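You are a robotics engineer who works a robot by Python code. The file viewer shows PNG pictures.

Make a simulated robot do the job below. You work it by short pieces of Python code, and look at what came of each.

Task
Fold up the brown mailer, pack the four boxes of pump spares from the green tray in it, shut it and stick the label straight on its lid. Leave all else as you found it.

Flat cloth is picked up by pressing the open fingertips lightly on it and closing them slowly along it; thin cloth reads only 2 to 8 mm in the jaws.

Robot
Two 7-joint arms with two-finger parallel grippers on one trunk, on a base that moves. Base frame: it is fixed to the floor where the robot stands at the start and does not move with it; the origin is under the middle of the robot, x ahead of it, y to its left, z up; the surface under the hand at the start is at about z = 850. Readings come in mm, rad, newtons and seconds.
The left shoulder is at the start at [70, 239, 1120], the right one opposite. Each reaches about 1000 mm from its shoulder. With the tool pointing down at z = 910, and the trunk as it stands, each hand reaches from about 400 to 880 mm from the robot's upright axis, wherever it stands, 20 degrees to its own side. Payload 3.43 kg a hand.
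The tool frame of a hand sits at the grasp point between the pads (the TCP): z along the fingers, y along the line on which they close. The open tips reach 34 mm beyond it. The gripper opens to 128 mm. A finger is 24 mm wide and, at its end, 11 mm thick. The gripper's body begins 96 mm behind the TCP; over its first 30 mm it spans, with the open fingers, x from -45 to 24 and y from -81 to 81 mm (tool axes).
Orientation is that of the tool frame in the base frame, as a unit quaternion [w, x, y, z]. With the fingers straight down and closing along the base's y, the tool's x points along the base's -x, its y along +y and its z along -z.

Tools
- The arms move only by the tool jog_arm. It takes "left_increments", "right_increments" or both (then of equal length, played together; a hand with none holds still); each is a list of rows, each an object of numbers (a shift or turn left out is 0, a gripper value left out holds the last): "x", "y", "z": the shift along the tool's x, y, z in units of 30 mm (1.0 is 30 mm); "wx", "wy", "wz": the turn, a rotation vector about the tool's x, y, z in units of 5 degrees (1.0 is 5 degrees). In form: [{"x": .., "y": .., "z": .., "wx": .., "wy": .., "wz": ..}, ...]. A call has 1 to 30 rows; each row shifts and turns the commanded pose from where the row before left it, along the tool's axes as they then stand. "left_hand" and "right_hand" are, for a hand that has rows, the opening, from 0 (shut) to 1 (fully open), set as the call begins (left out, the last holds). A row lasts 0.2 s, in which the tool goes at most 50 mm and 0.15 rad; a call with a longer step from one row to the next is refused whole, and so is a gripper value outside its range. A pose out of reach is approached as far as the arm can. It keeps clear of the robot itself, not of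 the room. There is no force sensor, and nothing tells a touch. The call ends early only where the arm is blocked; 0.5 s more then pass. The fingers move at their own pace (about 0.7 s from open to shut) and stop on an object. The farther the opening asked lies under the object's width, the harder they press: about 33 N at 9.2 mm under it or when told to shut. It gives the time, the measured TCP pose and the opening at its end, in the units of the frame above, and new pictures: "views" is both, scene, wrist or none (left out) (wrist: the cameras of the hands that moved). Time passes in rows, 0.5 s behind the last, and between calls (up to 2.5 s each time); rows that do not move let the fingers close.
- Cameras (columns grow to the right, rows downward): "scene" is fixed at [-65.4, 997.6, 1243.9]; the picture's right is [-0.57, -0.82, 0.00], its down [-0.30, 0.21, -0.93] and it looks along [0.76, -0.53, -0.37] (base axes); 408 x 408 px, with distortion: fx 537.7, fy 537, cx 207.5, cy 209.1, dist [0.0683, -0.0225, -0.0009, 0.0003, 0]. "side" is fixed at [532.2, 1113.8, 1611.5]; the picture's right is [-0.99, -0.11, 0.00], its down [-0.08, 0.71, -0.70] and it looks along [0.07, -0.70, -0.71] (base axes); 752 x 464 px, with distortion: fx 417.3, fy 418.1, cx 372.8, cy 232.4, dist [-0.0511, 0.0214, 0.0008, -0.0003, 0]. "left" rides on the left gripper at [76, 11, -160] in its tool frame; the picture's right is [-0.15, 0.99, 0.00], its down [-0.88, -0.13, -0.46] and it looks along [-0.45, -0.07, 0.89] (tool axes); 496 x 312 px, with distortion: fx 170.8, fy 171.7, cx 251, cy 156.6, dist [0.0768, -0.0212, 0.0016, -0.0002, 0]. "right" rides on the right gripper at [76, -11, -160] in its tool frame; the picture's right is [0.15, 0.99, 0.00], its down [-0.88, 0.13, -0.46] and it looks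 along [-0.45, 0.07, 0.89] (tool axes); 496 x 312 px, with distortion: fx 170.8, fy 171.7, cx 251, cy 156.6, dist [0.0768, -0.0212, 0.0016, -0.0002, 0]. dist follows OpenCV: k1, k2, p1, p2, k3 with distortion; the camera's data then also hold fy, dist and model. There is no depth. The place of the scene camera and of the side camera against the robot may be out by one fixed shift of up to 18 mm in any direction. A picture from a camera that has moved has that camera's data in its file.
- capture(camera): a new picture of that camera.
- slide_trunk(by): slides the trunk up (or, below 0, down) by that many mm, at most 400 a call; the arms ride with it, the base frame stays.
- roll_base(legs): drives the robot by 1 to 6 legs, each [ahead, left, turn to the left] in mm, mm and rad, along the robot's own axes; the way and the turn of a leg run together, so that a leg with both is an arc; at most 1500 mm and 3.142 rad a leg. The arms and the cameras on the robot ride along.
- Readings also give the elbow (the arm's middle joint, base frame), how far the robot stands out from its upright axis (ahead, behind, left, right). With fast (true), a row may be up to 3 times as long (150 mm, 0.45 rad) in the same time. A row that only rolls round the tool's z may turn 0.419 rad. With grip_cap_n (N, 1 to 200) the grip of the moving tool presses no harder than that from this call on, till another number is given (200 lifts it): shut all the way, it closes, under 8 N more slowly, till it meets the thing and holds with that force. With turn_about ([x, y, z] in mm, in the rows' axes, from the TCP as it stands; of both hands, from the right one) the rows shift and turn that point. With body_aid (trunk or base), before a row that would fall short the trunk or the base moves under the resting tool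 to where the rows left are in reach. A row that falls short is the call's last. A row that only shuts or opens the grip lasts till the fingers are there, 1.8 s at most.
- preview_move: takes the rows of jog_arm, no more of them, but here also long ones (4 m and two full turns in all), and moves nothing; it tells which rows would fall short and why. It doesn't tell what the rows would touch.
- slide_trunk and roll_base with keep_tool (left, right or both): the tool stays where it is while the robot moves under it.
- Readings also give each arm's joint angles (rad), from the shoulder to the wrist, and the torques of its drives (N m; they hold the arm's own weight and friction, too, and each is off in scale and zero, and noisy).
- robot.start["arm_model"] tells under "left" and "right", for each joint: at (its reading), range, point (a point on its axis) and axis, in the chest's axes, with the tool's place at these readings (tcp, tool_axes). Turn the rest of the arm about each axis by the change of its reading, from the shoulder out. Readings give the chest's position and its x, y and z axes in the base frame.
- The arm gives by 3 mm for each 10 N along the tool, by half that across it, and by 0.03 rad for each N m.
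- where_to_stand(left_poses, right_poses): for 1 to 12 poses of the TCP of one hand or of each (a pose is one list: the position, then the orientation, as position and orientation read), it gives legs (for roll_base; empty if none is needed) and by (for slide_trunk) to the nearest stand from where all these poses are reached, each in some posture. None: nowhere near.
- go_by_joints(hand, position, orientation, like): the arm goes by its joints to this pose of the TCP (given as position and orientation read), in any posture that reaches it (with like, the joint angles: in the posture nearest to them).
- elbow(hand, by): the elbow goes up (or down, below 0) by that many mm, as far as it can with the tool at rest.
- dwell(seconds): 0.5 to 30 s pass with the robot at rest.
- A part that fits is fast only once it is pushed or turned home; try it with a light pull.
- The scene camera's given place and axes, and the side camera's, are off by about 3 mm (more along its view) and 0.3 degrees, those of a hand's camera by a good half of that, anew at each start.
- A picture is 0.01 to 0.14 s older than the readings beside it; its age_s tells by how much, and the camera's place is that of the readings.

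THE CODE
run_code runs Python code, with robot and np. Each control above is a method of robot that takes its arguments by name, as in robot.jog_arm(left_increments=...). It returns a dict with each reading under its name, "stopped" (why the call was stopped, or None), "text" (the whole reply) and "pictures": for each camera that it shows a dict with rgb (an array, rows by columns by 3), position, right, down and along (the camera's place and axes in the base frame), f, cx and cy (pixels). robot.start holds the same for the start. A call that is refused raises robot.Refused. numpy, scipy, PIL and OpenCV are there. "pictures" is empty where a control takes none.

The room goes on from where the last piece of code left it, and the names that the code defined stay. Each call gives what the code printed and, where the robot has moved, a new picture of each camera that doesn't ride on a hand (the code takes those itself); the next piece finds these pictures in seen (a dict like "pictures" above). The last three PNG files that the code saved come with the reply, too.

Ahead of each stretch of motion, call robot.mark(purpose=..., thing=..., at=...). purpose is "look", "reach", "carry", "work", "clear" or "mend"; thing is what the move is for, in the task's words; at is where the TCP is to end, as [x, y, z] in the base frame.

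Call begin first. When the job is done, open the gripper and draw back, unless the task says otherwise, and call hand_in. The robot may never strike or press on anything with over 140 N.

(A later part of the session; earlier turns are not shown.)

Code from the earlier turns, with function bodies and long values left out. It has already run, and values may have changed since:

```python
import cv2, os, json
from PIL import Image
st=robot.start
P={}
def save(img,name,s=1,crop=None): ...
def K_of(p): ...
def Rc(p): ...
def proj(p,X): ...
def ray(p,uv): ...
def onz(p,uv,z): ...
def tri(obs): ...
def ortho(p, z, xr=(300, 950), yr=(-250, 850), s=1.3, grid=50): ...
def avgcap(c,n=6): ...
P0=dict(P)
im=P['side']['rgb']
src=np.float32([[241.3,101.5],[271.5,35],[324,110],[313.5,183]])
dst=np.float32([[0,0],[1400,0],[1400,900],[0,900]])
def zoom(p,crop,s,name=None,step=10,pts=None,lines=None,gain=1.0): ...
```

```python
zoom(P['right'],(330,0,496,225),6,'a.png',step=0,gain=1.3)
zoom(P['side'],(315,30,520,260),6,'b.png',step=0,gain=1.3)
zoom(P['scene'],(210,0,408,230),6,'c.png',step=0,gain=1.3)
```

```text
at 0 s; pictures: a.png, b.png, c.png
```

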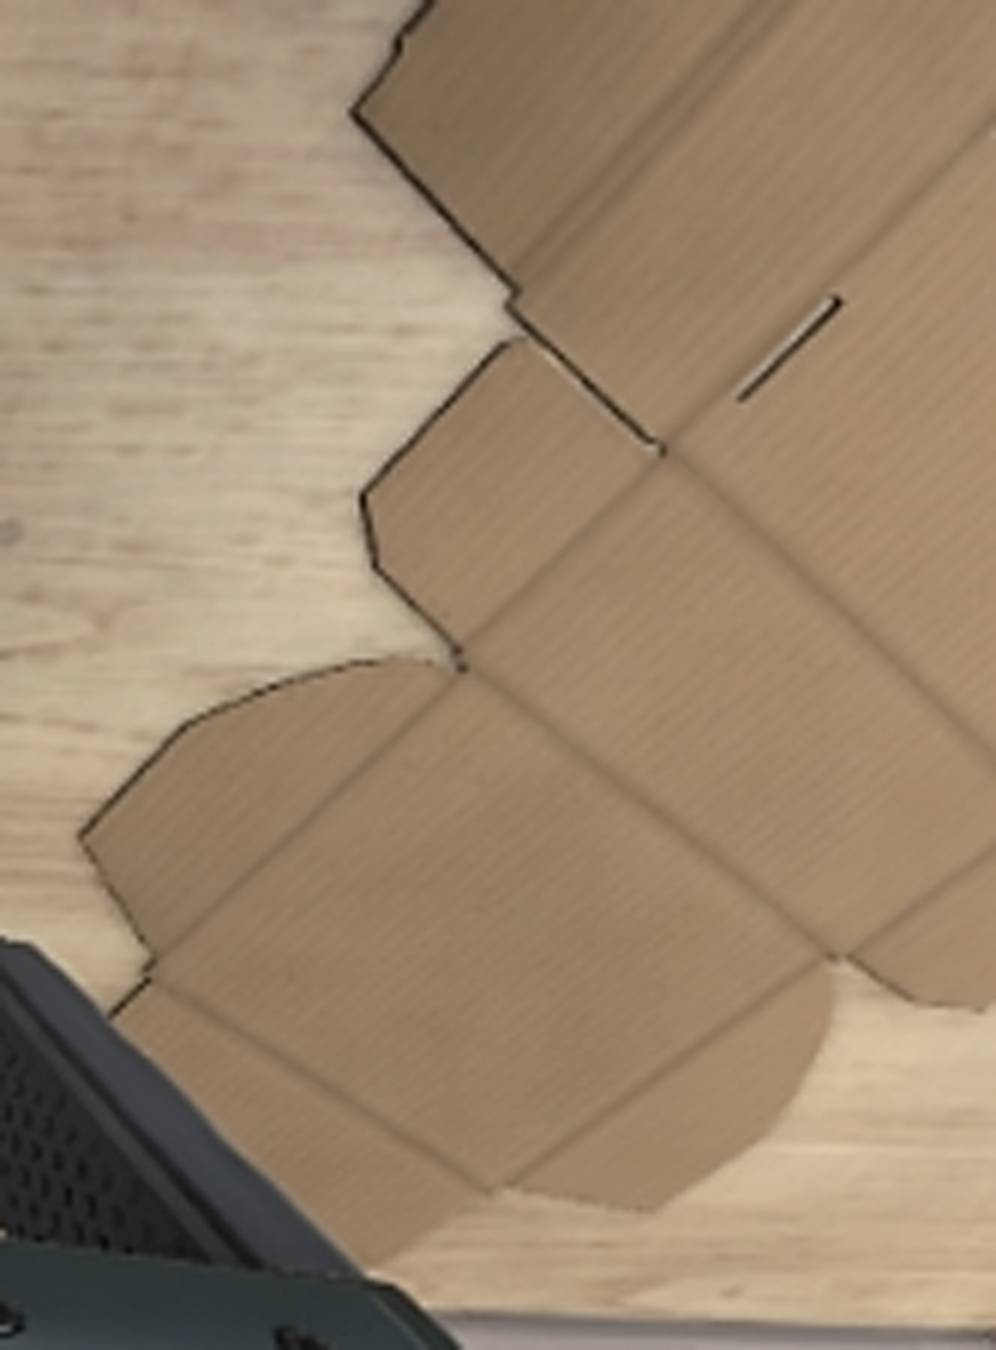

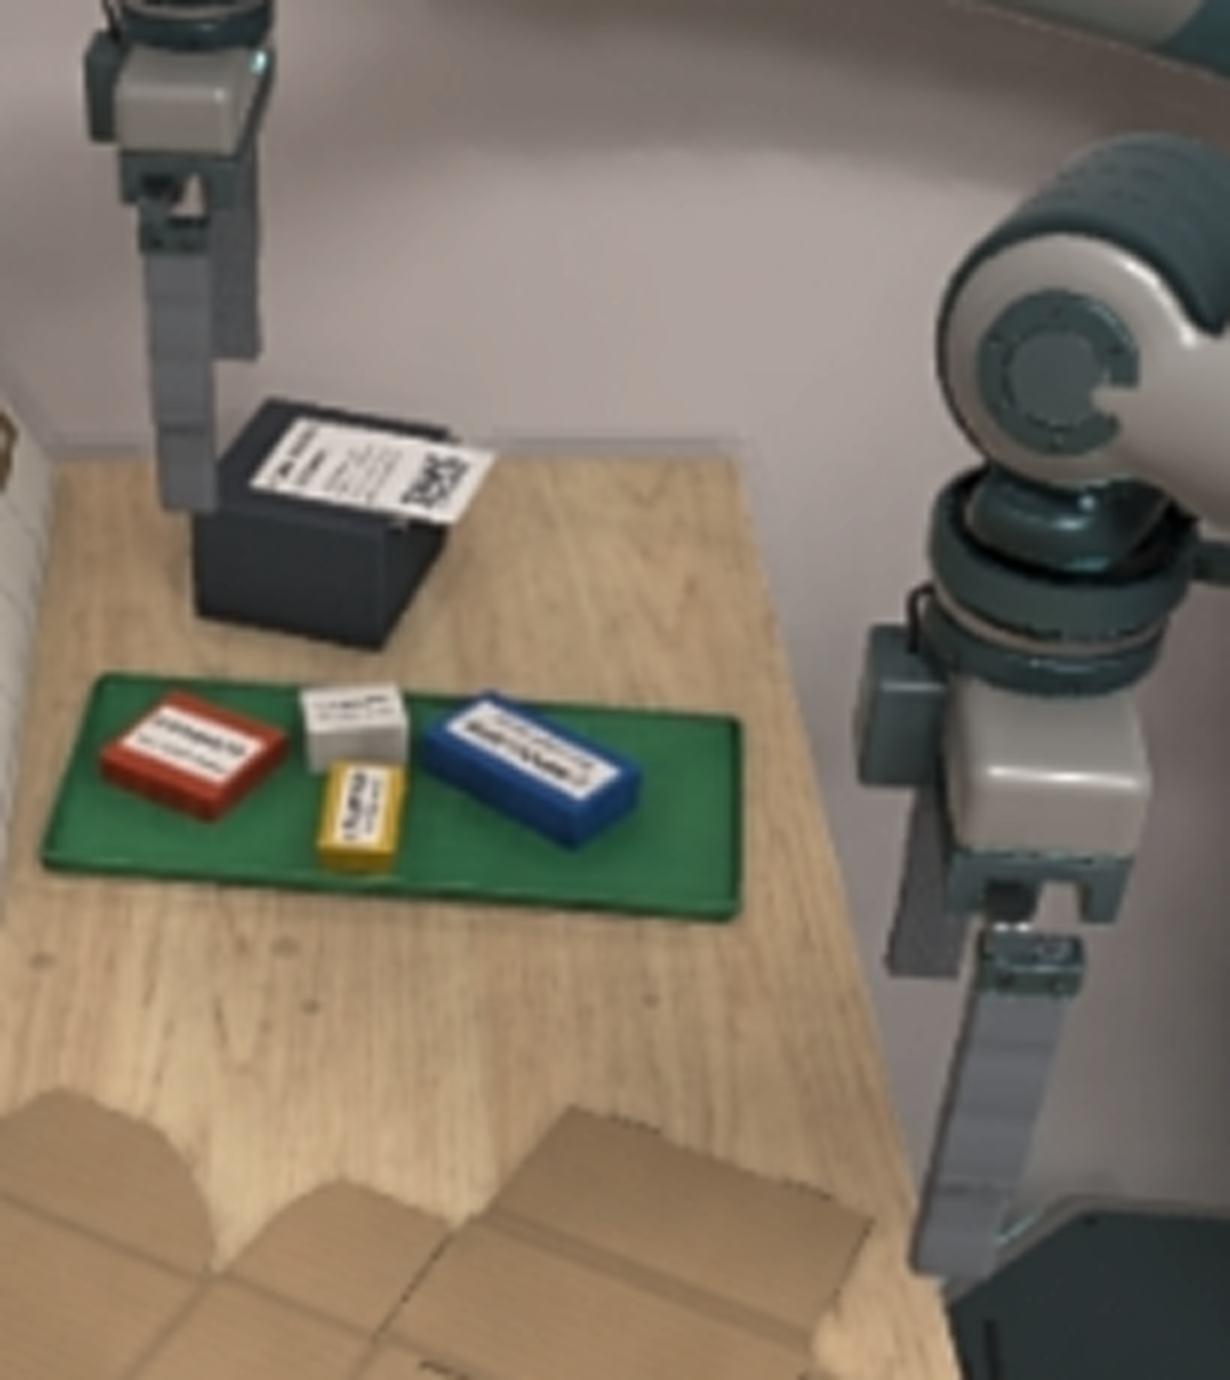

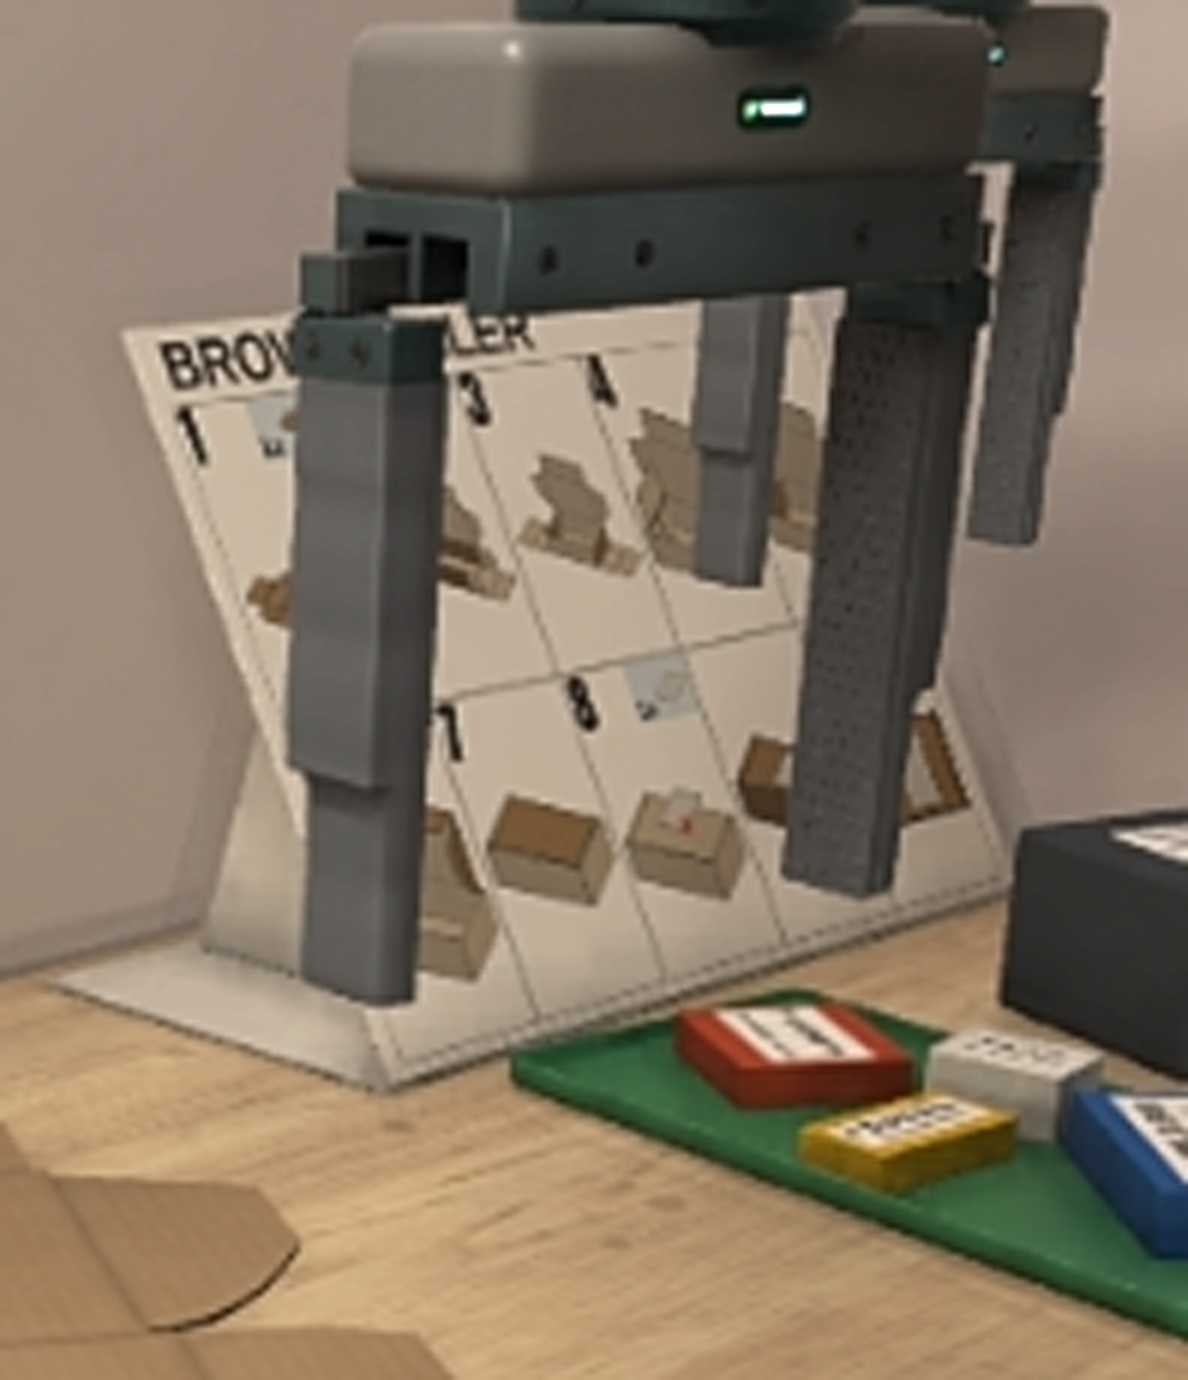

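```python
from scipy.optimize import least_squares
from scipy.spatial.transform import Rotation as Rot
def Z(o,s): return lambda X,Y: np.array([o[0]+(X+.5)/s-.5,o[1]+(Y+.5)/s-.5])
a=Z((215,200),5.5); a2=Z((315,30),6); b=Z((50,175),4.5); b2=Z((210,0),6); l=Z((170,70),6); r_=Z((330,0),6); r3=Z((0,0),3)
obs={'side':dict(BL=a(594,708),BR=a(897,293),FR=a(1224,430),FL=a(957,897),RIb=a(1075,78),RIf=a(1350,184),RBE1=a(867,145),LW1=a(95,603),LW2=a(201,662),RW1=a(603,62),RW2=a(697,97),LHl=a(438,605),LHr=a(745,232),Nr=a(1295,706),Nl=a(1272,760),FTr=a(1396,500),FTl=a(1153,997),LBE1=a(352,783),LBE2=a(474,851),k1=a2(286,946),k2=a2(311,1005),k3=a2(651,1000),
  f1=a2(912,1272),f2=a2(993,1277),f4=a2(888,972),g1=a2(160,510),g2=a2(217,512),g4=a2(260,358)),
'scene':dict(BL=b(278,339),BR=b(908,286),FR=b(1032,484),FL=b(295,557),RIb=b(1308,262),RIf=b(1485,429),RBE1=b(1033,213),LW1=b(120,156),LW2=b(118,204),RW1=b(911,101),RW2=b(944,144),Nl=b(685,657),Nr=b(763,648),FTr=b(1113,606),FTl=b(308,700),LBE1=b(77,289),LBE2=b(73,350),k1=b(1220,115),k2=b(1183,144),k3=b(1505,249),
  f1=b2(302,985),f2=b2(378,1005),f3=b2(415,1001),f4=b2(781,880),f5=b2(865,898),g1=b2(693,577),g2=b2(748,588),g3=b2(967,538),g4=b2(1020,546)),
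'left':dict(FR=l(511,328),BR=l(415,648),RIf=l(92,234),Nr=l(838,205),Nl=l(903,225),FTr=l(570,128),FTl=l(1160,292),RBE1=l(246,712)),
'right':dict(BR=r_(668,452),RIb=r_(356,112),RBE1=r_(365,495),RW1=r_(82,835),RW2=r_(186,727),LW1=r_(650,1212),LW2=r_(768,1135),LHl=r_(835,958),LHr=r_(462,670),k1=r3(930,283),k2=r3(993,267))}
known=dict(f1=[407,593.2,1052.4],f2=[383,593.2,1052.4],f3=[383,582.2,1052.4],f4=[407,454.4,1052.4],f5=[383,454.4,1052.4],g1=[702,172.4,1048.9],g2=[678,172.4,1048.9],g3=[702,33.4,1048.9],g4=[678,33.4,1048.9])
names=sorted({k for c in obs for k in obs[c]}-set(known))
cams=['side','scene','left','right']
def adj(p,d):
    q=dict(p); q['position']=p['position']+d[:3]; R=Rot.from_rotvec(np.radians(d[3:6])).as_matrix()
    for k in('right','down','along'): q[k]=R@p[k]
    return q
X0=np.array([onz(P0['side'],obs['side'][n],852)[0] for n in names])
def res(x,show=False):
    D=x[:24].reshape(4,6); X=dict(zip(names,x[26:].reshape(-1,3))); X.update({k:np.array(v) for k,v in known.items()}); out=[]
    for i,c in enumerate(cams):
        q=adj(P0[c],D[i]); ks=list(obs[c]); e=proj(q,[X[k] for k in ks])-np.array([obs[c][k] for k in ks])
        if show: print(c,np.round(D[i],2),'rms',np.sqrt((e**2).mean()).round(2),{k:np.round(v,1).tolist() for k,v in zip(ks,e) if abs(v).max()>.7})
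        out+=list(e.ravel()/0.4)
        out+=list(D[i,:3]/(12 if i<2 else 2))+list(D[i,3:]/(0.3 if i<2 else 0.2))
    out+=list((D[0,:3]-D[1,:3])/6)
    for n in names: out.append((X[n][2]-(x[25] if n[0]=='k' else x[24]))/0.7)
    out.append((x[24]-x[25]-2.5)/1)
    return np.array(out)
sol=least_squares(res,np.r_[np.zeros(24),852,850,X0.ravel()],loss='soft_l1')
res(sol.x,True); print('z blank, table',sol.x[24:26])
CAL={c:sol.x[:24].reshape(4,6)[i] for i,c in enumerate(cams)}
XB=dict(zip(names,sol.x[26:].reshape(-1,3)))
C=(XB['BL']+XB['BR']+XB['FL']+XB['FR'])/4
u=(XB['BL']-XB['BR']+XB['FL']-XB['FR']);u[2]=0;u/=np.linalg.norm(u); v=np.array([u[1],-u[0],0])
print(C,np.degrees(np.arctan2(v[1],v[0])))
for n in names: print(n,XB[n].round(1),'back,left',np.round([(XB[n]-C)@v,(XB[n]-C)@u],1))
```

```text
side [-1.033e+01  6.320e+00 -1.173e+01  4.000e-02  1.300e-01 -1.000e-02] rms 0.28 {'Nl': [0.2, -0.8], 'FTr': [0.1, 0.8]}
scene [-1.85  5.06 -3.73 -0.23  0.16 -0.2 ] rms 0.3 {'Nl': [-0.7, -0.1], 'f1': [-0.2, -0.9], 'f3': [1.3, -0.3]}
left [ 1.09  0.57  2.52  0.16 -0.07  0.  ] rms 0.28 {}
right [-0.98 -0.65  1.96  0.11 -0.16  0.24] rms 0.22 {}
z blank, table [852.08854809 849.74704225]
[553.73989464 598.28007426 852.10784335] -23.259226921485624
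BL [670.7 676.1 852. ] back,left [ 76.8 117.7]
BR [577.5 458.4 852.3] back,left [  77.1 -119.1]
FL [530.  737.5 852.1] back,left [-76.8 118.5]
FR [436.7 521.1 852. ] back,left [ -77.1 -117.1]
FTl [460.6 766.9 851.5] back,left [-152.1  118.2]
FTr [367.9 551.4 852.6] back,left [-152.2 -116.4]
LBE1 [752.5 718.7 852.3] back,left [135.1 189.2]
LBE2 [702.5 739.9 852.5] back,left [ 80.7 188.8]
LHl [738.8 639.9 852.5] back,left [153.6 111.3]
LHr [650.5 432.8 852.7] back,left [ 154.2 -113.8]
LW1 [872.6 652.8 851.8] back,left [271.4 176. ]
LW2 [823.3 674.  851.8] back,left [217.8 176. ]
Nl [419.  670.4 851.7] back,left [-152.3   13. ]
Nr [409.9 648.2 851.4] back,left [-151.9  -11. ]
RBE1 [602.2 371.1 852.2] back,left [ 134.3 -189.6]
RIb [507.6 314.2 851.8] back,left [  69.8 -279.2]
RIf [379.  370.8 852.1] back,left [ -70.8 -278. ]
RW1 [732.6 328.4 852.2] back,left [ 270.9 -177.3]
RW2 [684.8 348.6 851.9] back,left [ 219.  -177.6]
k1 [645.5 218.8 849.8] back,left [ 234.1 -312.4]
k2 [629.2 258.8 849.7] back,left [ 203.4 -282.1]
k3 [474.7 237.7 849.9] back,left [  69.8 -362.5]
at 0 s; pictures: none, as the robot has not moved
```

```python
def fix(p,c):
    if c in('side','scene'): return adj(p,CAL[c])
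    return p
def cap(c,n=4): return fix(avgcap(c,n),c)
PA={c:adj(P0[c],CAL[c]) for c in cams}
class Fr:
    def __init__(s,x,y,deg,z=850.):
        s.o=np.array([x,y,z],float); s.deg=deg; s.R=Rot.from_euler('z',deg,degrees=True).as_matrix()
    def w(s,p): return np.asarray(p,float)@s.R.T+s.o
    def l(s,p): return (np.asarray(p,float)-s.o)@s.R
    def __repr__(s): return 'Fr(%.1f,%.1f,%.2f)'%(s.o[0],s.o[1],s.deg)
B0=Fr(553.7,598.3,-23.26)
def orthoF(p,F,z,xr,yr,s=2.,grid=50,gain=1.3):
    H=int((xr[1]-xr[0])*s);W=int((yr[1]-yr[0])*s)
    xs=xr[1]-np.arange(H)/s; ys=yr[1]-np.arange(W)/s
    Xg,Yg=np.meshgrid(xs,ys,indexing='ij')
    uv=proj(p,F.w(np.stack([Xg.ravel(),Yg.ravel(),np.full(Xg.size,z)],1))).astype(np.float32)
    im=cv2.remap(p['rgb'],uv[:,0].reshape(H,W),uv[:,1].reshape(H,W),cv2.INTER_CUBIC)
    im=np.clip(im*gain,0,255).astype(np.uint8)
    if grid:
        for x in range(int(np.ceil(xr[0]/grid)*grid),int(xr[1]),grid):
            r=int(round((xr[1]-x)*s)); cv2.putText(im,str(x),(2,r+4),0,0.4,(255,255,0),1)
            for y in range(int(np.ceil(yr[0]/grid)*grid),int(yr[1]),grid):
                c=int(round((yr[1]-y)*s)); cv2.drawMarker(im,(c,r),(0,255,255),cv2.MARKER_CROSS,5,1)
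        for y in range(int(np.ceil(yr[0]/grid)*grid),int(yr[1]),grid):
            cv2.putText(im,str(y),(int((yr[1]-y)*s)-10,10),0,0.4,(255,255,0),1)
    return im
save(orthoF(PA['side'],B0,2,(-180,400),(-300,300),2.),'a.png')
save(orthoF(PA['side'],Fr(0,0,0,0),0,(-900,600),(-900,1200),.65,100),'b.png')
save(orthoF(PA['side'],Fr(0,0,0,0),850,(100,1100),(-400,1100),1,100),'c.png')
```

```text
at 0 s; pictures: a.png, b.png, c.png
```

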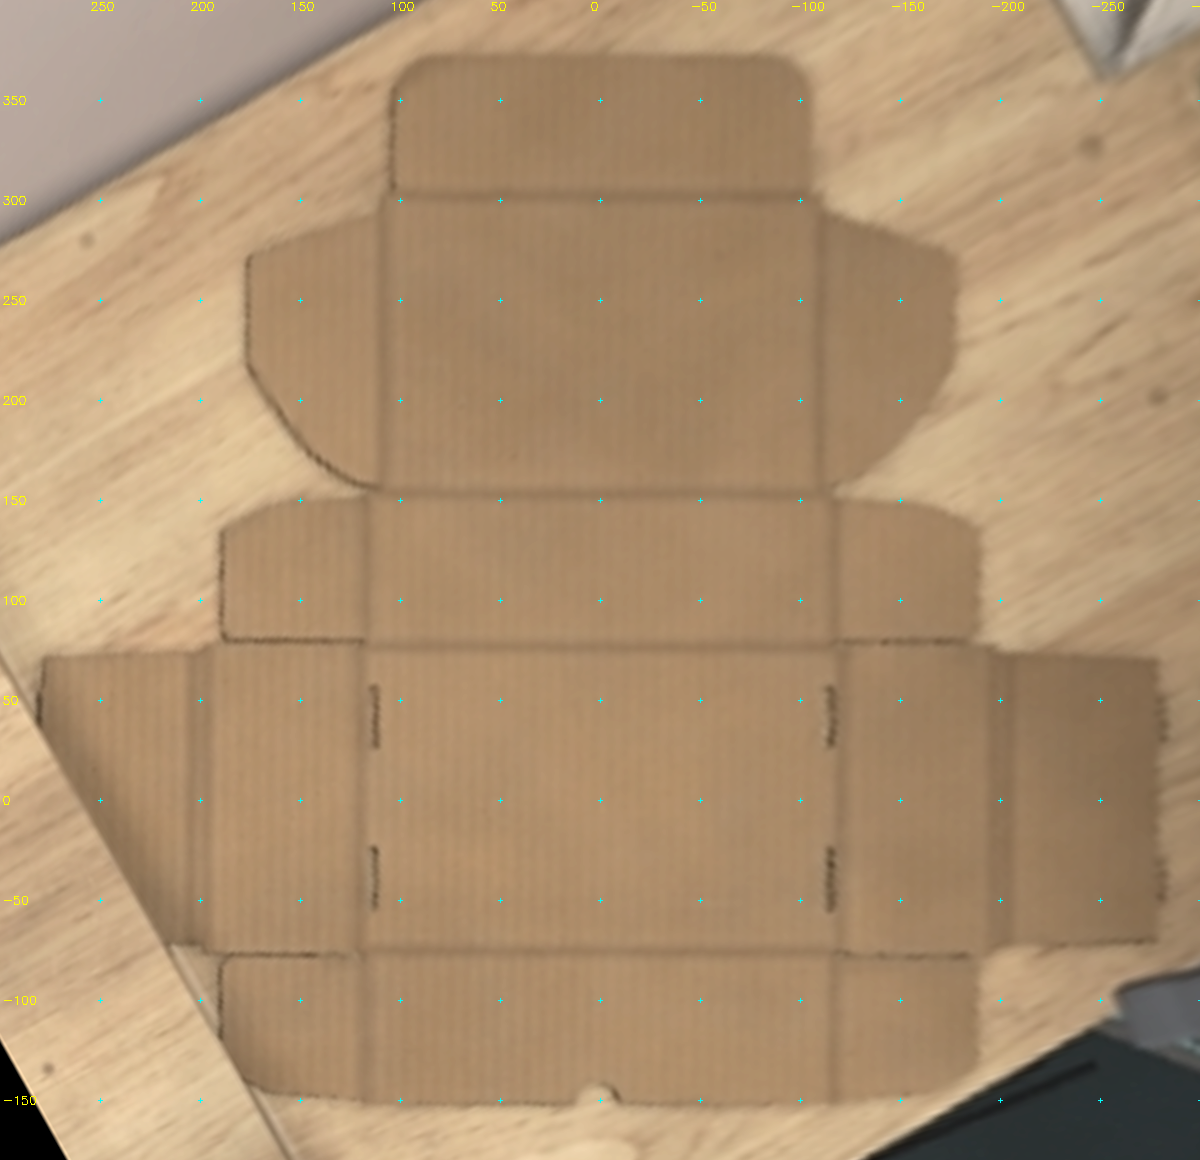

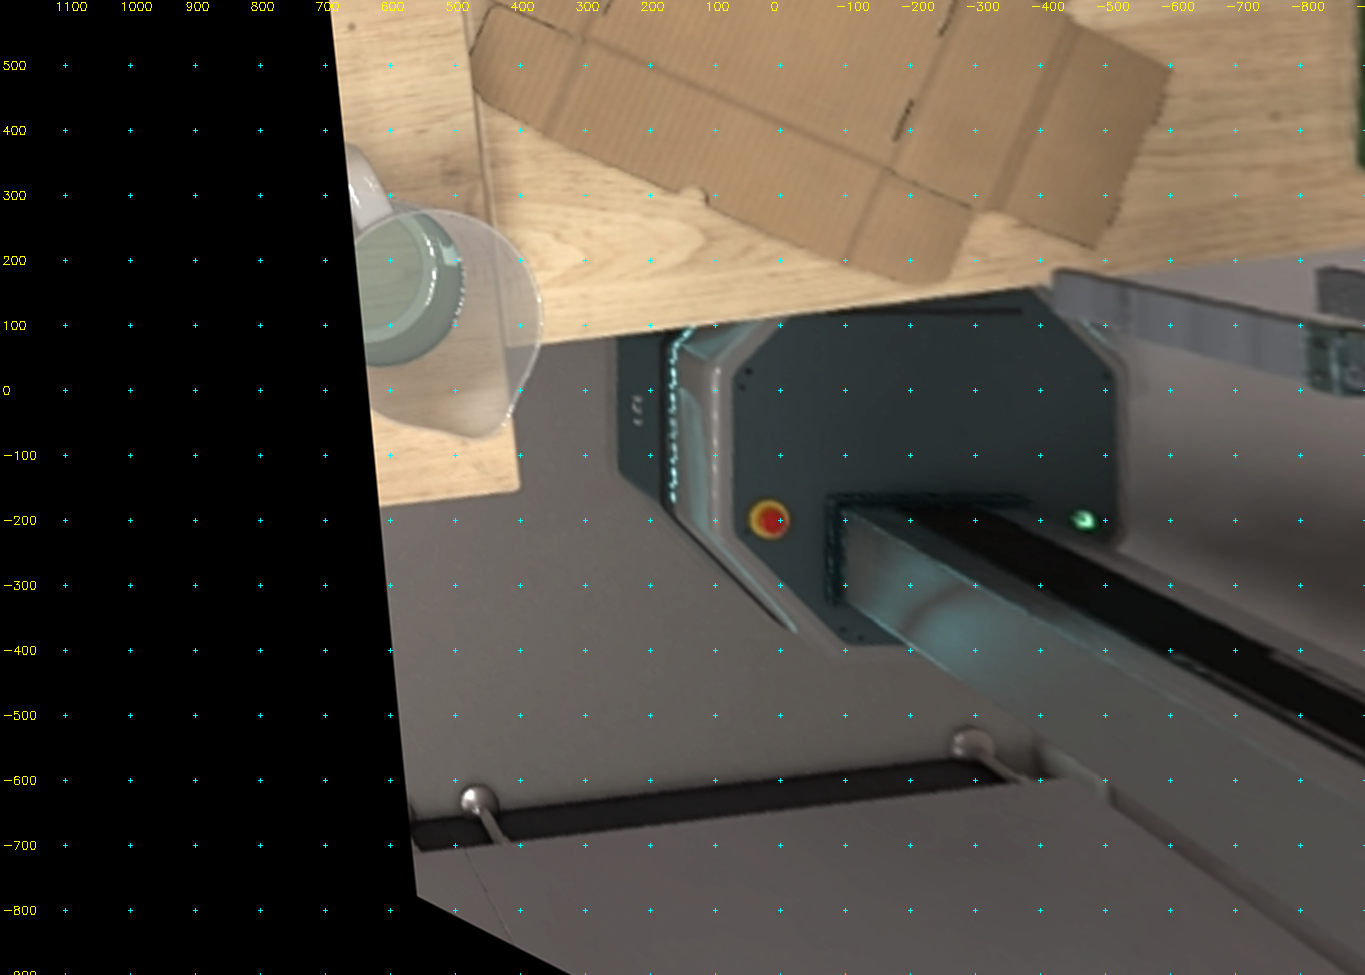

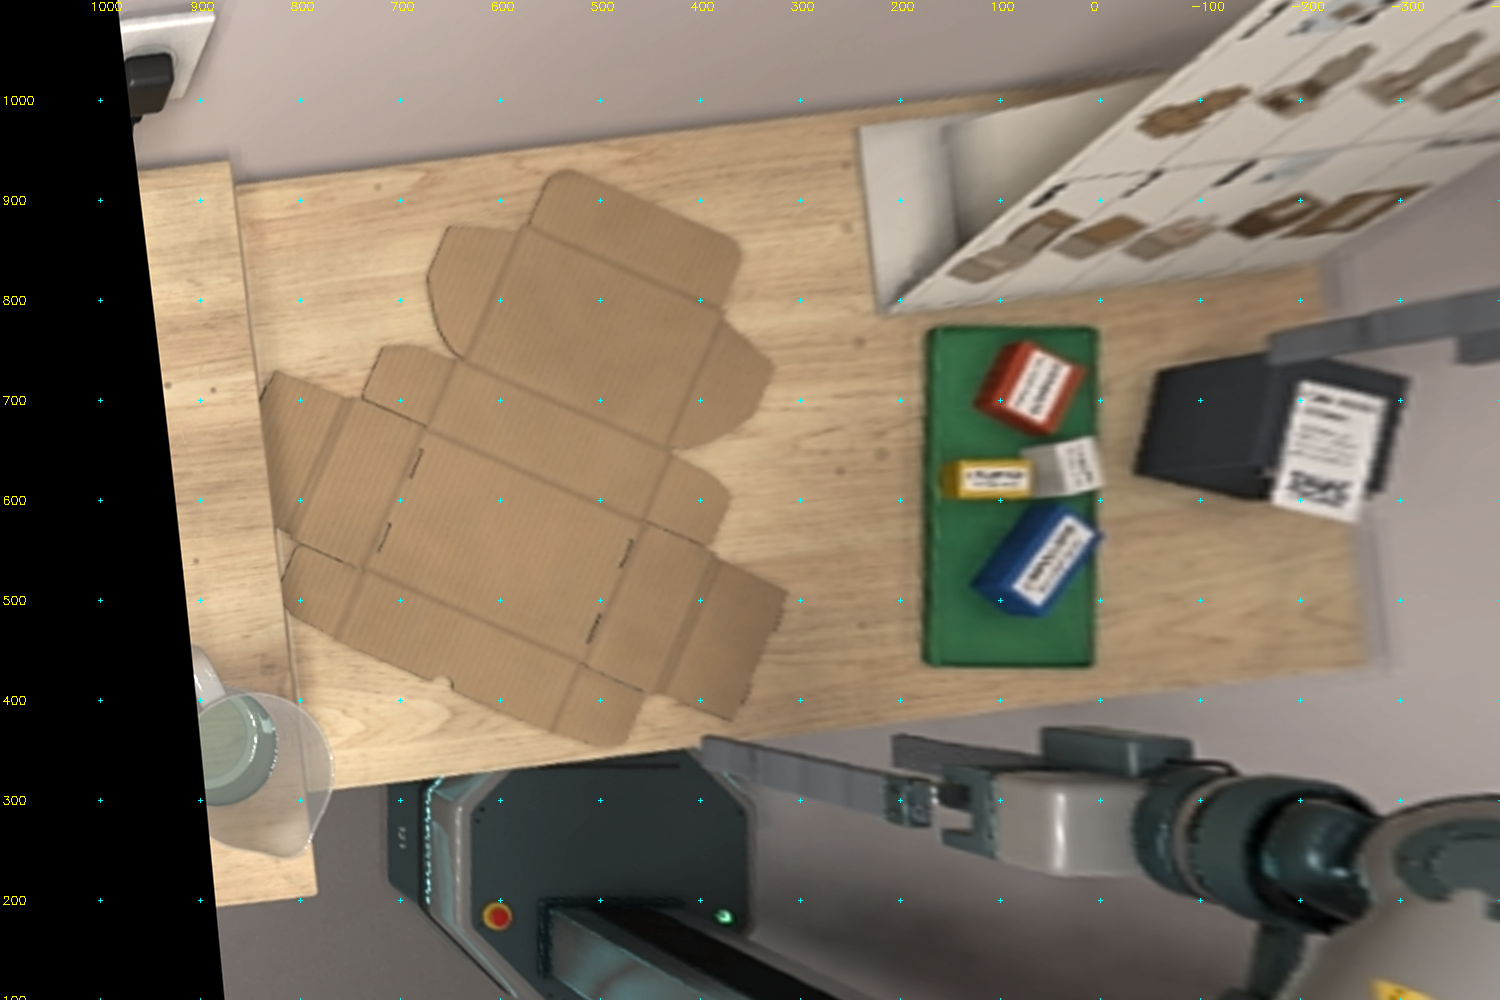

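```python
s2=Z((0,0),2)
def plane(p,a,b):
    d=ray(p,[a,b]); n=np.cross(d[0],d[1]); n/=np.linalg.norm(n); return n,n@p['position']
n1,d1=plane(PA['side'],s2(320,816),s2(1128,806)); n2,d2=plane(PA['left'],r3(1300,0),r3(1218,530))
for x in (250,400,600): print('table2 edge',x,np.linalg.solve(np.array([n1[1:],n2[1:]]),[d1-n1[0]*x,d2-n2[0]*x]).round(0))
print('t1 corner',onz(PA['left'],r3(1172,100),850).round(1), onz(PA['left'],[r3(1150,370),r3(420,325),r3(0,445),r3(915,175)],850).round(1))
print('t1 front side',onz(PA['side'],[s2(1010,770),s2(975,620),s2(925,420),s2(876,212)],850).round(1))
for z in (930,950,970): print(z,'t2 corner',onz(PA['side'],s2(1130,806),z).round(0))
zoom(PA['side'],(410,370,570,464),7,'a.png',step=10,gain=1.3)
zoom(PA['scene'],(0,200,120,408),5,'b.png',step=10,gain=1.3)
zoom(PA['left'],(380,0,496,250),5,'c.png',step=10,gain=1.3)
```

```text
table2 edge 250 [808. 898.]
table2 edge 400 [826. 898.]
table2 edge 600 [851. 900.]
t1 corner [[306.8 789.6 850. ]] [[479.2 812.4 850. ]
 [365.3 273.1 850. ]
 [409.9 -87.9 850. ]
 [320.4 636.7 850. ]]
t1 front side [[ 310.4  759.6  850. ]
 [ 329.8  594.4  850. ]
 [ 369.6  281.9  850. ]
 [ 432.  -267.5  850. ]]
930 t2 corner [[238. 820. 930.]]
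950 t2 corner [[247. 829. 950.]]
970 t2 corner [[255. 838. 970.]]
at 0 s; pictures: a.png, b.png, c.png
```

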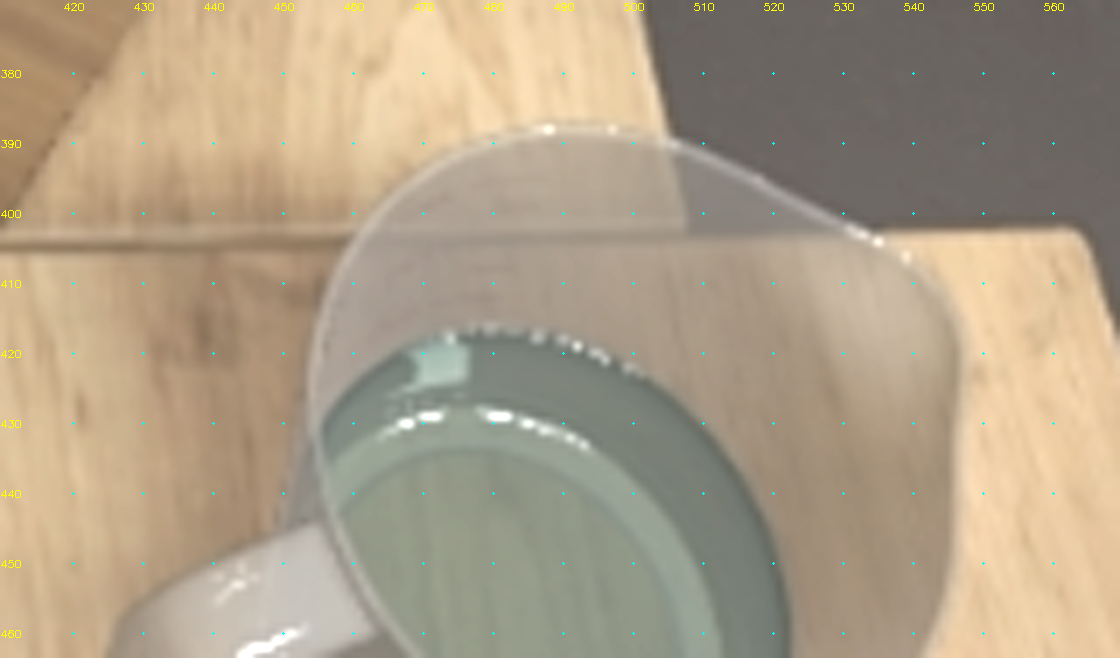

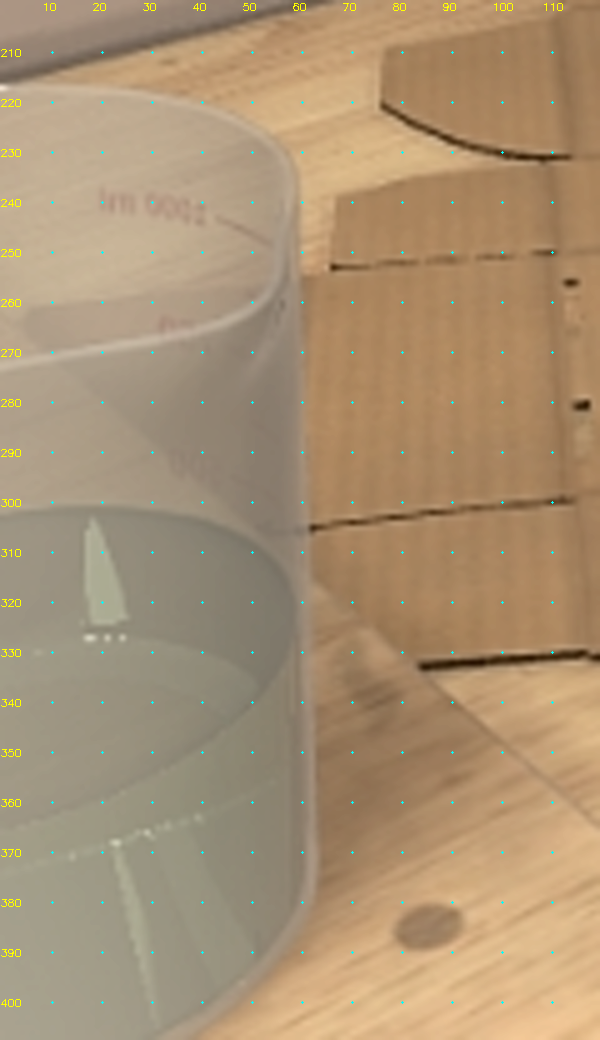

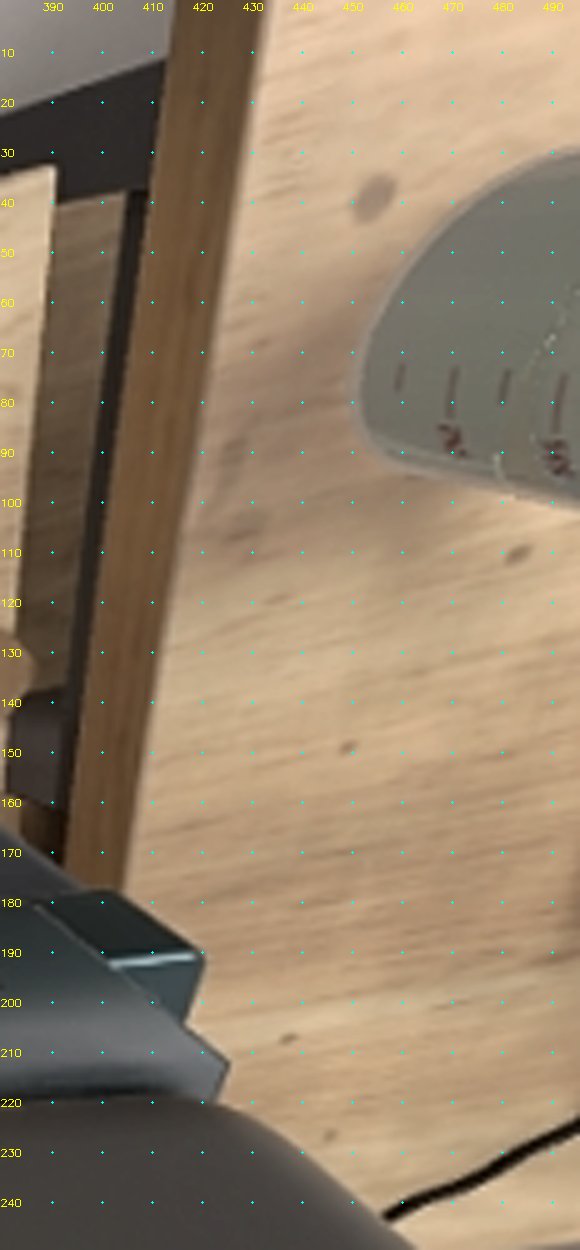

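```python
print(onz(PA['side'],[476,459],902).round(0),onz(PA['left'],[451,78],900).round(0))
AM=st['arm_model']
def rot(ax,a): return Rot.from_rotvec(np.asarray(ax,float)/np.linalg.norm(ax)*a).as_matrix()
def Rx(d): return rot([1,0,0],np.radians(d))
def Ry(d): return rot([0,1,0],np.radians(d))
def Rz(d): return rot([0,0,1],np.radians(d))
def fastrot(k,a):
    K=np.array([[0,-k[2],k[1]],[k[2],0,-k[0]],[-k[1],k[0],0]]); return np.eye(3)+np.sin(a)*K+(1-np.cos(a))*K@K
AMn={h:dict(at=np.array(m['at']),rng=np.array(m['range']),pt=np.array(m['point']),ax=np.array(m['axis'])/np.linalg.norm(m['axis'],axis=1)[:,None],tcp=np.array(m['tcp']),R=np.array(m['tool_axes']).T) for h,m in AM.items()}
def fk(h,q,ch):
    m=AMn[h]; R=ch[1].copy(); t=ch[0].copy(); pts=[];axs=[]
    for i in range(7):
        pts.append(R@m['pt'][i]+t); axs.append(R@m['ax'][i])
        Ri=fastrot(m['ax'][i],q[i]-m['at'][i]); t=t+R@(m['pt'][i]-Ri@m['pt'][i]); R=R@Ri
    return R@m['tcp']+t,R@m['R'],np.array(pts),np.array(axs)
def ik(h,p,Rt,q0,ch,it=60,null=0.0):
    q=np.array(q0,float); rng=AMn[h]['rng']; mid=rng.mean(1); half=(rng[:,1]-rng[:,0])/2
    for k in range(it):
        pp,RR,pts,axs=fk(h,q,ch)
        e=np.r_[(p-pp)/300,Rot.from_matrix(Rt@RR.T).as_rotvec()]
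        J=np.vstack([np.cross(axs,pp-pts).T/300,axs.T])
        s=(q-mid)/half; w=1/(1+8*s**8)
        Jp=(w[:,None]*J.T)@np.linalg.inv((J*w)@J.T+1e-4*np.eye(6))
        dq=Jp@e
        if k<3 and null: dq+=(np.eye(7)-Jp@J)@(-null*s**5)
        n=np.abs(dq).max()
        if n>.3: dq*=.3/n
        q=np.clip(q+dq,rng[:,0]+.02,rng[:,1]-.02)
        if np.abs(e).max()<1e-3 and k>=3: break
    pp,RR,pts,axs=fk(h,q,ch)
    return q,np.linalg.norm(p-pp)+300*np.linalg.norm(Rot.from_matrix(Rt@RR.T).as_rotvec()),pts
def q2R(q): return Rot.from_quat([q[1],q[2],q[3],q[0]]).as_matrix()
def R2q(R):
    q=Rot.from_matrix(R).as_quat(); return [float(q[3]),float(q[0]),float(q[1]),float(q[2])]
S=dict(st)
def chest(r=None):
    r=r or S; return np.array(r['chest position'],float),np.array(r['chest axes'],float).T
for h in('left','right'):
    o=fk(h,np.array(S[h+'_joint angles']),chest()); print(h,o[0].round(1),S[h+'_position'],o[2].round(0).tolist())
T=Fr(341.5,510,6.7)
print([T.l(p).round(1) for p in ([306.8,789.6,850],[365.3,273.1,850],[409.9,-87.9,850],[329.8,594.4,850],[432,-267.5,850],B0.o,[375,905,900],[224,805,899])])
DOWN=np.array([[-1,0,0],[0,1,0],[0,0,-1.]])
pv=robot.preview_move(left_increments=[{'x':1.0}]); print(pv)
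```

```text
[[382. 910. 902.]] [[393. 874. 900.]]
left [ 390.6  515.6 1090.4] [395.0, 518.3, 1086.4] [[69.0, 163.0, 1121.0], [69.0, 239.0, 1121.0], [63.0, 360.0, 1165.0], [79.0, 639.0, 1276.0], [187.0, 618.0, 1302.0], [390.0, 515.0, 1326.0], [390.0, 515.0, 1271.0]]
right [ 685.6   93.9 1086.5] [690.0, 97.4, 1082.9] [[69.0, -164.0, 1121.0], [69.0, -240.0, 1121.0], [193.0, -225.0, 1154.0], [475.0, -157.0, 1236.0], [560.0, -90.0, 1267.0], [685.0, 94.0, 1322.0], [685.0, 94.0, 1267.0]]
[array([ -1.8, 281.7,   0. ]), array([  -4. , -238.1,    0. ]), array([  -1.8, -601.8,    0. ]), array([-1.8, 85.2,  0. ]), array([  -0.8, -782.7,    0. ]), array([221.1,  62.9,   0. ]), array([ 79.4, 388.4,  50. ]), array([-82.3, 306.7,  49. ])]
{'stopped': None, 'text': 'every row is in reach', 'every row is in reach': '', 'pictures': {}}
at 0 s; pictures: scene, side
```

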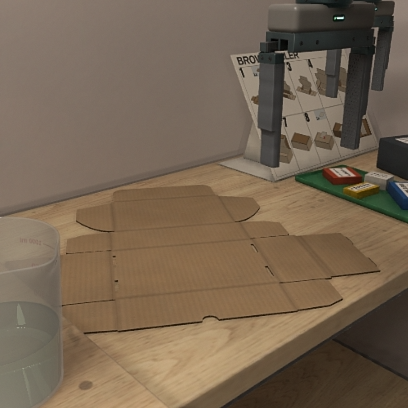

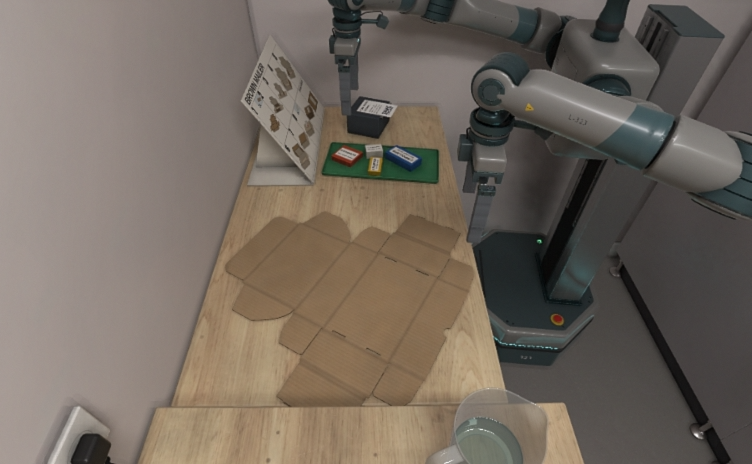

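```python
T=Fr(339.5,510,6.7)
BT=Fr(*T.w([45,-30,0])[:2],6.7)   # planned place of the blank
def tool(z,y=None,x=None):
    z=np.array(z,float); z/=np.linalg.norm(z)
    if y is not None:
        y=np.array(y,float); y-=z*(y@z); y/=np.linalg.norm(y); x=np.cross(y,z)
    else:
        x=np.array(x,float); x-=z*(x@z); x/=np.linalg.norm(x); y=np.cross(z,x)
    return np.c_[x,y,z]
cd=lambda d:np.cos(np.radians(d)); sd=lambda d:np.sin(np.radians(d))
def W(F,p,R): return F.w(p),F.R@R
def tipW(F,p,R,off=(0,0,34)): return F.w(np.array(p,float)-R@np.array(off,float)),F.R@R
RL0=tool([cd(15),-sd(15),0],y=[0,0,1])
def lfold(a,r=56): return W(BT,np.array([-77,50,1])+Ry(a)@[-r,0,0],Ry(a)@RL0)
Lp=[W(BT,[-190,65,10],RL0)]+[lfold(a) for a in (0,30,60,90,120,135)]
RR0=tool([0,cd(20),-sd(20)],x=[0,0,1])
Rp=[tipW(BT,[125,-220,70],RR0),tipW(BT,[125,-95,30],RR0),tipW(BT,[60,-95,60],RR0),tipW(BT,[-95,-170,40],RR0),tipW(BT,[-62,-275,-20],tool([0,sd(40),-cd(40)],y=[0,1,0])),tipW(BT,[0,-180,140],DOWN),tipW(BT,[0,-116,12],DOWN)]
pl=lambda ps:[list(map(float,p))+R2q(R) for p,R in ps]
print(robot.where_to_stand(left_poses=pl(Lp),right_poses=pl(Rp))['text'])
for bx in(-480,-520,-560):
  for dz in(0,80):
    ch=(T.w([bx,-40,270+dz]),T.R)
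    print('base',bx,dz)
    for h,ps,start in(('left',Lp,W(BT,[-25,0,110],DOWN)),('right',Rp,tipW(BT,[125,-260,130],tool([0,cd(45),-sd(45)],x=[0,-1,1])))):
        q=np.array(S[h+'_joint angles']); cur=None
        p0,R0,_,_=fk(h,q,ch)
        for p,R in [start]+ps:
            for t in np.linspace(0,1,8)[1:]:
                q,e,pts=ik(h,p0+(p-p0)*t,R0@Rot.from_rotvec(Rot.from_matrix(R0.T@R).as_rotvec()*t).as_matrix(),q,ch,null=.05)
            p0,R0=p,R
            if dz==0 and bx==-520 or e>2: print(' ',h,round(e,1),q.round(2),T.l(pts[3]).round(0))
```

```text
legs: [[75.0, 0.0, 0.0], [0.0, 0.0, 0.262]]
by: 0.0
base -480 0
  left 196.2 [-1.13  2.55  1.31  1.98  1.86 -1.31  1.56] [-74. 411. 424.]
  left 1055.5 [-1.13  2.55  0.72  2.49  1.67 -1.99  2.98] [-72. 419. 407.]
  left 1066.0 [-1.13  2.55  0.69  2.49  1.54 -1.99  2.98] [-72. 420. 406.]
  left 563.9 [-1.13  2.55  0.7   2.49  0.05 -1.99  0.95] [-72. 420. 406.]
  left 215.4 [-1.13  2.55  1.05  2.49  0.82 -1.23  0.74] [-72. 413. 416.]
  left 39.4 [-1.13  2.55  1.1   2.25  1.71 -0.9   0.02] [-72. 413. 417.]
  left 127.7 [-1.13  2.55  0.98  1.8   2.48 -1.11 -0.61] [-72. 414. 414.]
  left 203.6 [-1.13  2.55  0.9   1.6   2.73 -1.3  -0.78] [-72. 416. 411.]
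base -480 80
  left 234.7 [-1.13  2.55  1.15  2.02  1.74 -1.14  1.62] [-73. 412. 499.]
  left 1356.1 [-1.13  2.55  1.44  2.49 -2.84 -1.91 -2.98] [-75. 410. 507.]
  left 1376.4 [-1.13  2.55  1.46  2.49 -2.84 -1.97 -2.98] [-75. 410. 508.]
  left 1393.9 [-1.13  2.55  1.79  2.49 -2.84 -1.88 -2.98] [-80. 410. 518.]
  left 1396.3 [-1.13  2.55  2.15  2.49 -2.84 -1.79 -2.98] [-87. 414. 526.]
  left 1377.0 [-1.13  2.55  2.55  2.49 -2.84 -1.67 -2.98] [-96. 422. 532.]
  left 1396.3 [-1.13  2.55  2.55  2.49 -2.84 -1.68 -2.98] [-96. 422. 532.]
  left 1413.7 [-1.13  2.55  2.55  2.49 -2.84 -1.67 -2.98] [-96. 422. 532.]
base -520 0
  left 213.9 [-1.13  2.55  1.29  1.87  1.88 -1.31  1.46] [-114.  411.  423.]
  left 1286.2 [-1.13  2.55  1.57  2.49 -2.84 -1.99 -2.98] [-117.  410.  431.]
  left 1327.3 [-1.13  2.55  1.53  2.49 -2.84 -1.99 -2.98] [-116.  410.  430.]
  left 1327.4 [-1.13  2.55  1.97  2.49 -2.84 -1.96 -2.98] [-124.  412.  442.]
  left 1325.6 [-1.13  2.55  2.4   2.49 -2.84 -1.86 -2.98] [-133.  418.  451.]
  left 1322.3 [-1.13  2.55  2.55  2.49 -2.84 -1.86 -2.98] [-136.  422.  452.]
  left 1352.0 [-1.13  2.55  2.55  2.49 -2.84 -1.9  -2.98] [-136.  422.  452.]
  left 1375.6 [-1.13  2.55  2.55  2.49 -2.84 -1.92 -2.98] [-136.  422.  452.]
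  right 0.0 [ 1.32  0.87 -1.17  1.19 -0.66  1.38 -1.34] [-161. -590.  208.]
  right 0.0 [ 1.19  0.83 -1.17  1.2  -0.65  1.28 -1.45] [-160. -578.  167.]
  right 0.0 [ 1.15  0.69 -1.22  1.31 -0.73  1.04 -1.37] [-131. -532.  137.]
  right 0.0 [ 1.14  0.84 -1.22  1.62 -0.76  0.91 -1.24] [-167. -579.  150.]
  right 0.0 [ 0.92  1.21 -1.17  2.05 -0.7   0.79 -1.34] [-305. -673.  171.]
  right 0.0 [ 0.92  1.19 -0.98  1.96 -1.23  1.2  -2.53] [-296. -669.  171.]
  right 0.0 [ 1.78  0.63 -1.49  1.83 -1.35  1.73 -1.92] [ -99. -510.  350.]
  right 0.0 [ 1.67  0.51 -1.68  1.85 -1.5   1.49 -1.81] [ -66. -464.  306.]
base -520 80
  left 250.5 [-1.13  2.55  1.14  1.91  1.78 -1.14  1.5 ] [-113.  412.  498.]
  left 1358.3 [-1.13  2.55  1.46  2.49 -2.84 -1.96 -2.98] [-116.  410.  508.]
  left 1388.9 [-1.13  2.55  1.45  2.49 -2.84 -1.99 -2.98] [-115.  410.  508.]
  left 1398.7 [-1.13  2.55  1.83  2.49 -2.84 -1.93 -2.98] [-121.  411.  519.]
  left 1401.4 [-1.13  2.55  2.21  2.49 -2.84 -1.84 -2.98] [-129.  415.  528.]
  left 1387.0 [-1.13  2.55  2.55  2.49 -2.84 -1.76 -2.98] [-136.  422.  532.]
  left 1410.9 [-1.13  2.55  2.55  2.49 -2.84 -1.79 -2.98] [-136.  422.  532.]
  left 1431.2 [-1.13  2.55  2.55  2.49 -2.84 -1.79 -2.98] [-136.  422.  532.]
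base -560 0
  left 237.8 [-1.13  2.55  1.26  1.75  1.89 -1.32  1.35] [-153.  411.  422.]
  left 1305.6 [-1.13  2.55  1.55  2.49 -2.84 -1.99 -2.98] [-157.  410.  431.]
  left 1349.3 [-1.13  2.55  1.51  2.49 -2.84 -1.99 -2.98] [-156.  410.  430.]
  left 1344.2 [-1.13  2.55  1.97  2.49 -2.84 -1.99 -2.98] [-164.  412.  442.]
  left 1329.9 [-1.13  2.55  2.52  2.49 -2.84 -1.9  -2.98] [-175.  421.  452.]
  left 1334.3 [-1.13  2.55  2.55  2.49 -2.84 -1.95 -2.98] [-176.  422.  452.]
  left 1372.1 [-1.13  2.55  2.55  2.49 -2.84 -1.99 -2.98] [-176.  422.  452.]
  left 1399.7 [-1.13  2.55  2.55  2.49 -2.84 -1.99 -2.98] [-176.  422.  452.]
base -560 80
  left 272.6 [-1.13  2.55  1.12  1.79  1.82 -1.15  1.39] [-153.  412.  498.]
  left 1368.3 [-1.13  2.55  1.47  2.49 -2.84 -1.99 -2.98] [-156.  410.  508.]
  left 1408.6 [-1.13  2.55  1.43  2.49 -2.84 -1.99 -2.98] [-155.  410.  507.]
  left 1403.9 [-1.13  2.55  1.88  2.49 -2.84 -1.99 -2.98] [-162.  411.  520.]
  left 1405.8 [-1.13  2.55  2.31  2.49 -2.84 -1.88 -2.98] [-171.  417.  529.]
  left 1397.8 [-1.13  2.55  2.55  2.49 -2.84 -1.85 -2.98] [-176.  422.  532.]
  left 1427.0 [-1.13  2.55  2.55  2.49 -2.84 -1.89 -2.98] [-176.  422.  532.]
  left 1450.6 [-1.13  2.55  2.55  2.49 -2.84 -1.91 -2.98] [-176.  422.  532.]
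at 0 s; pictures: scene, side
```

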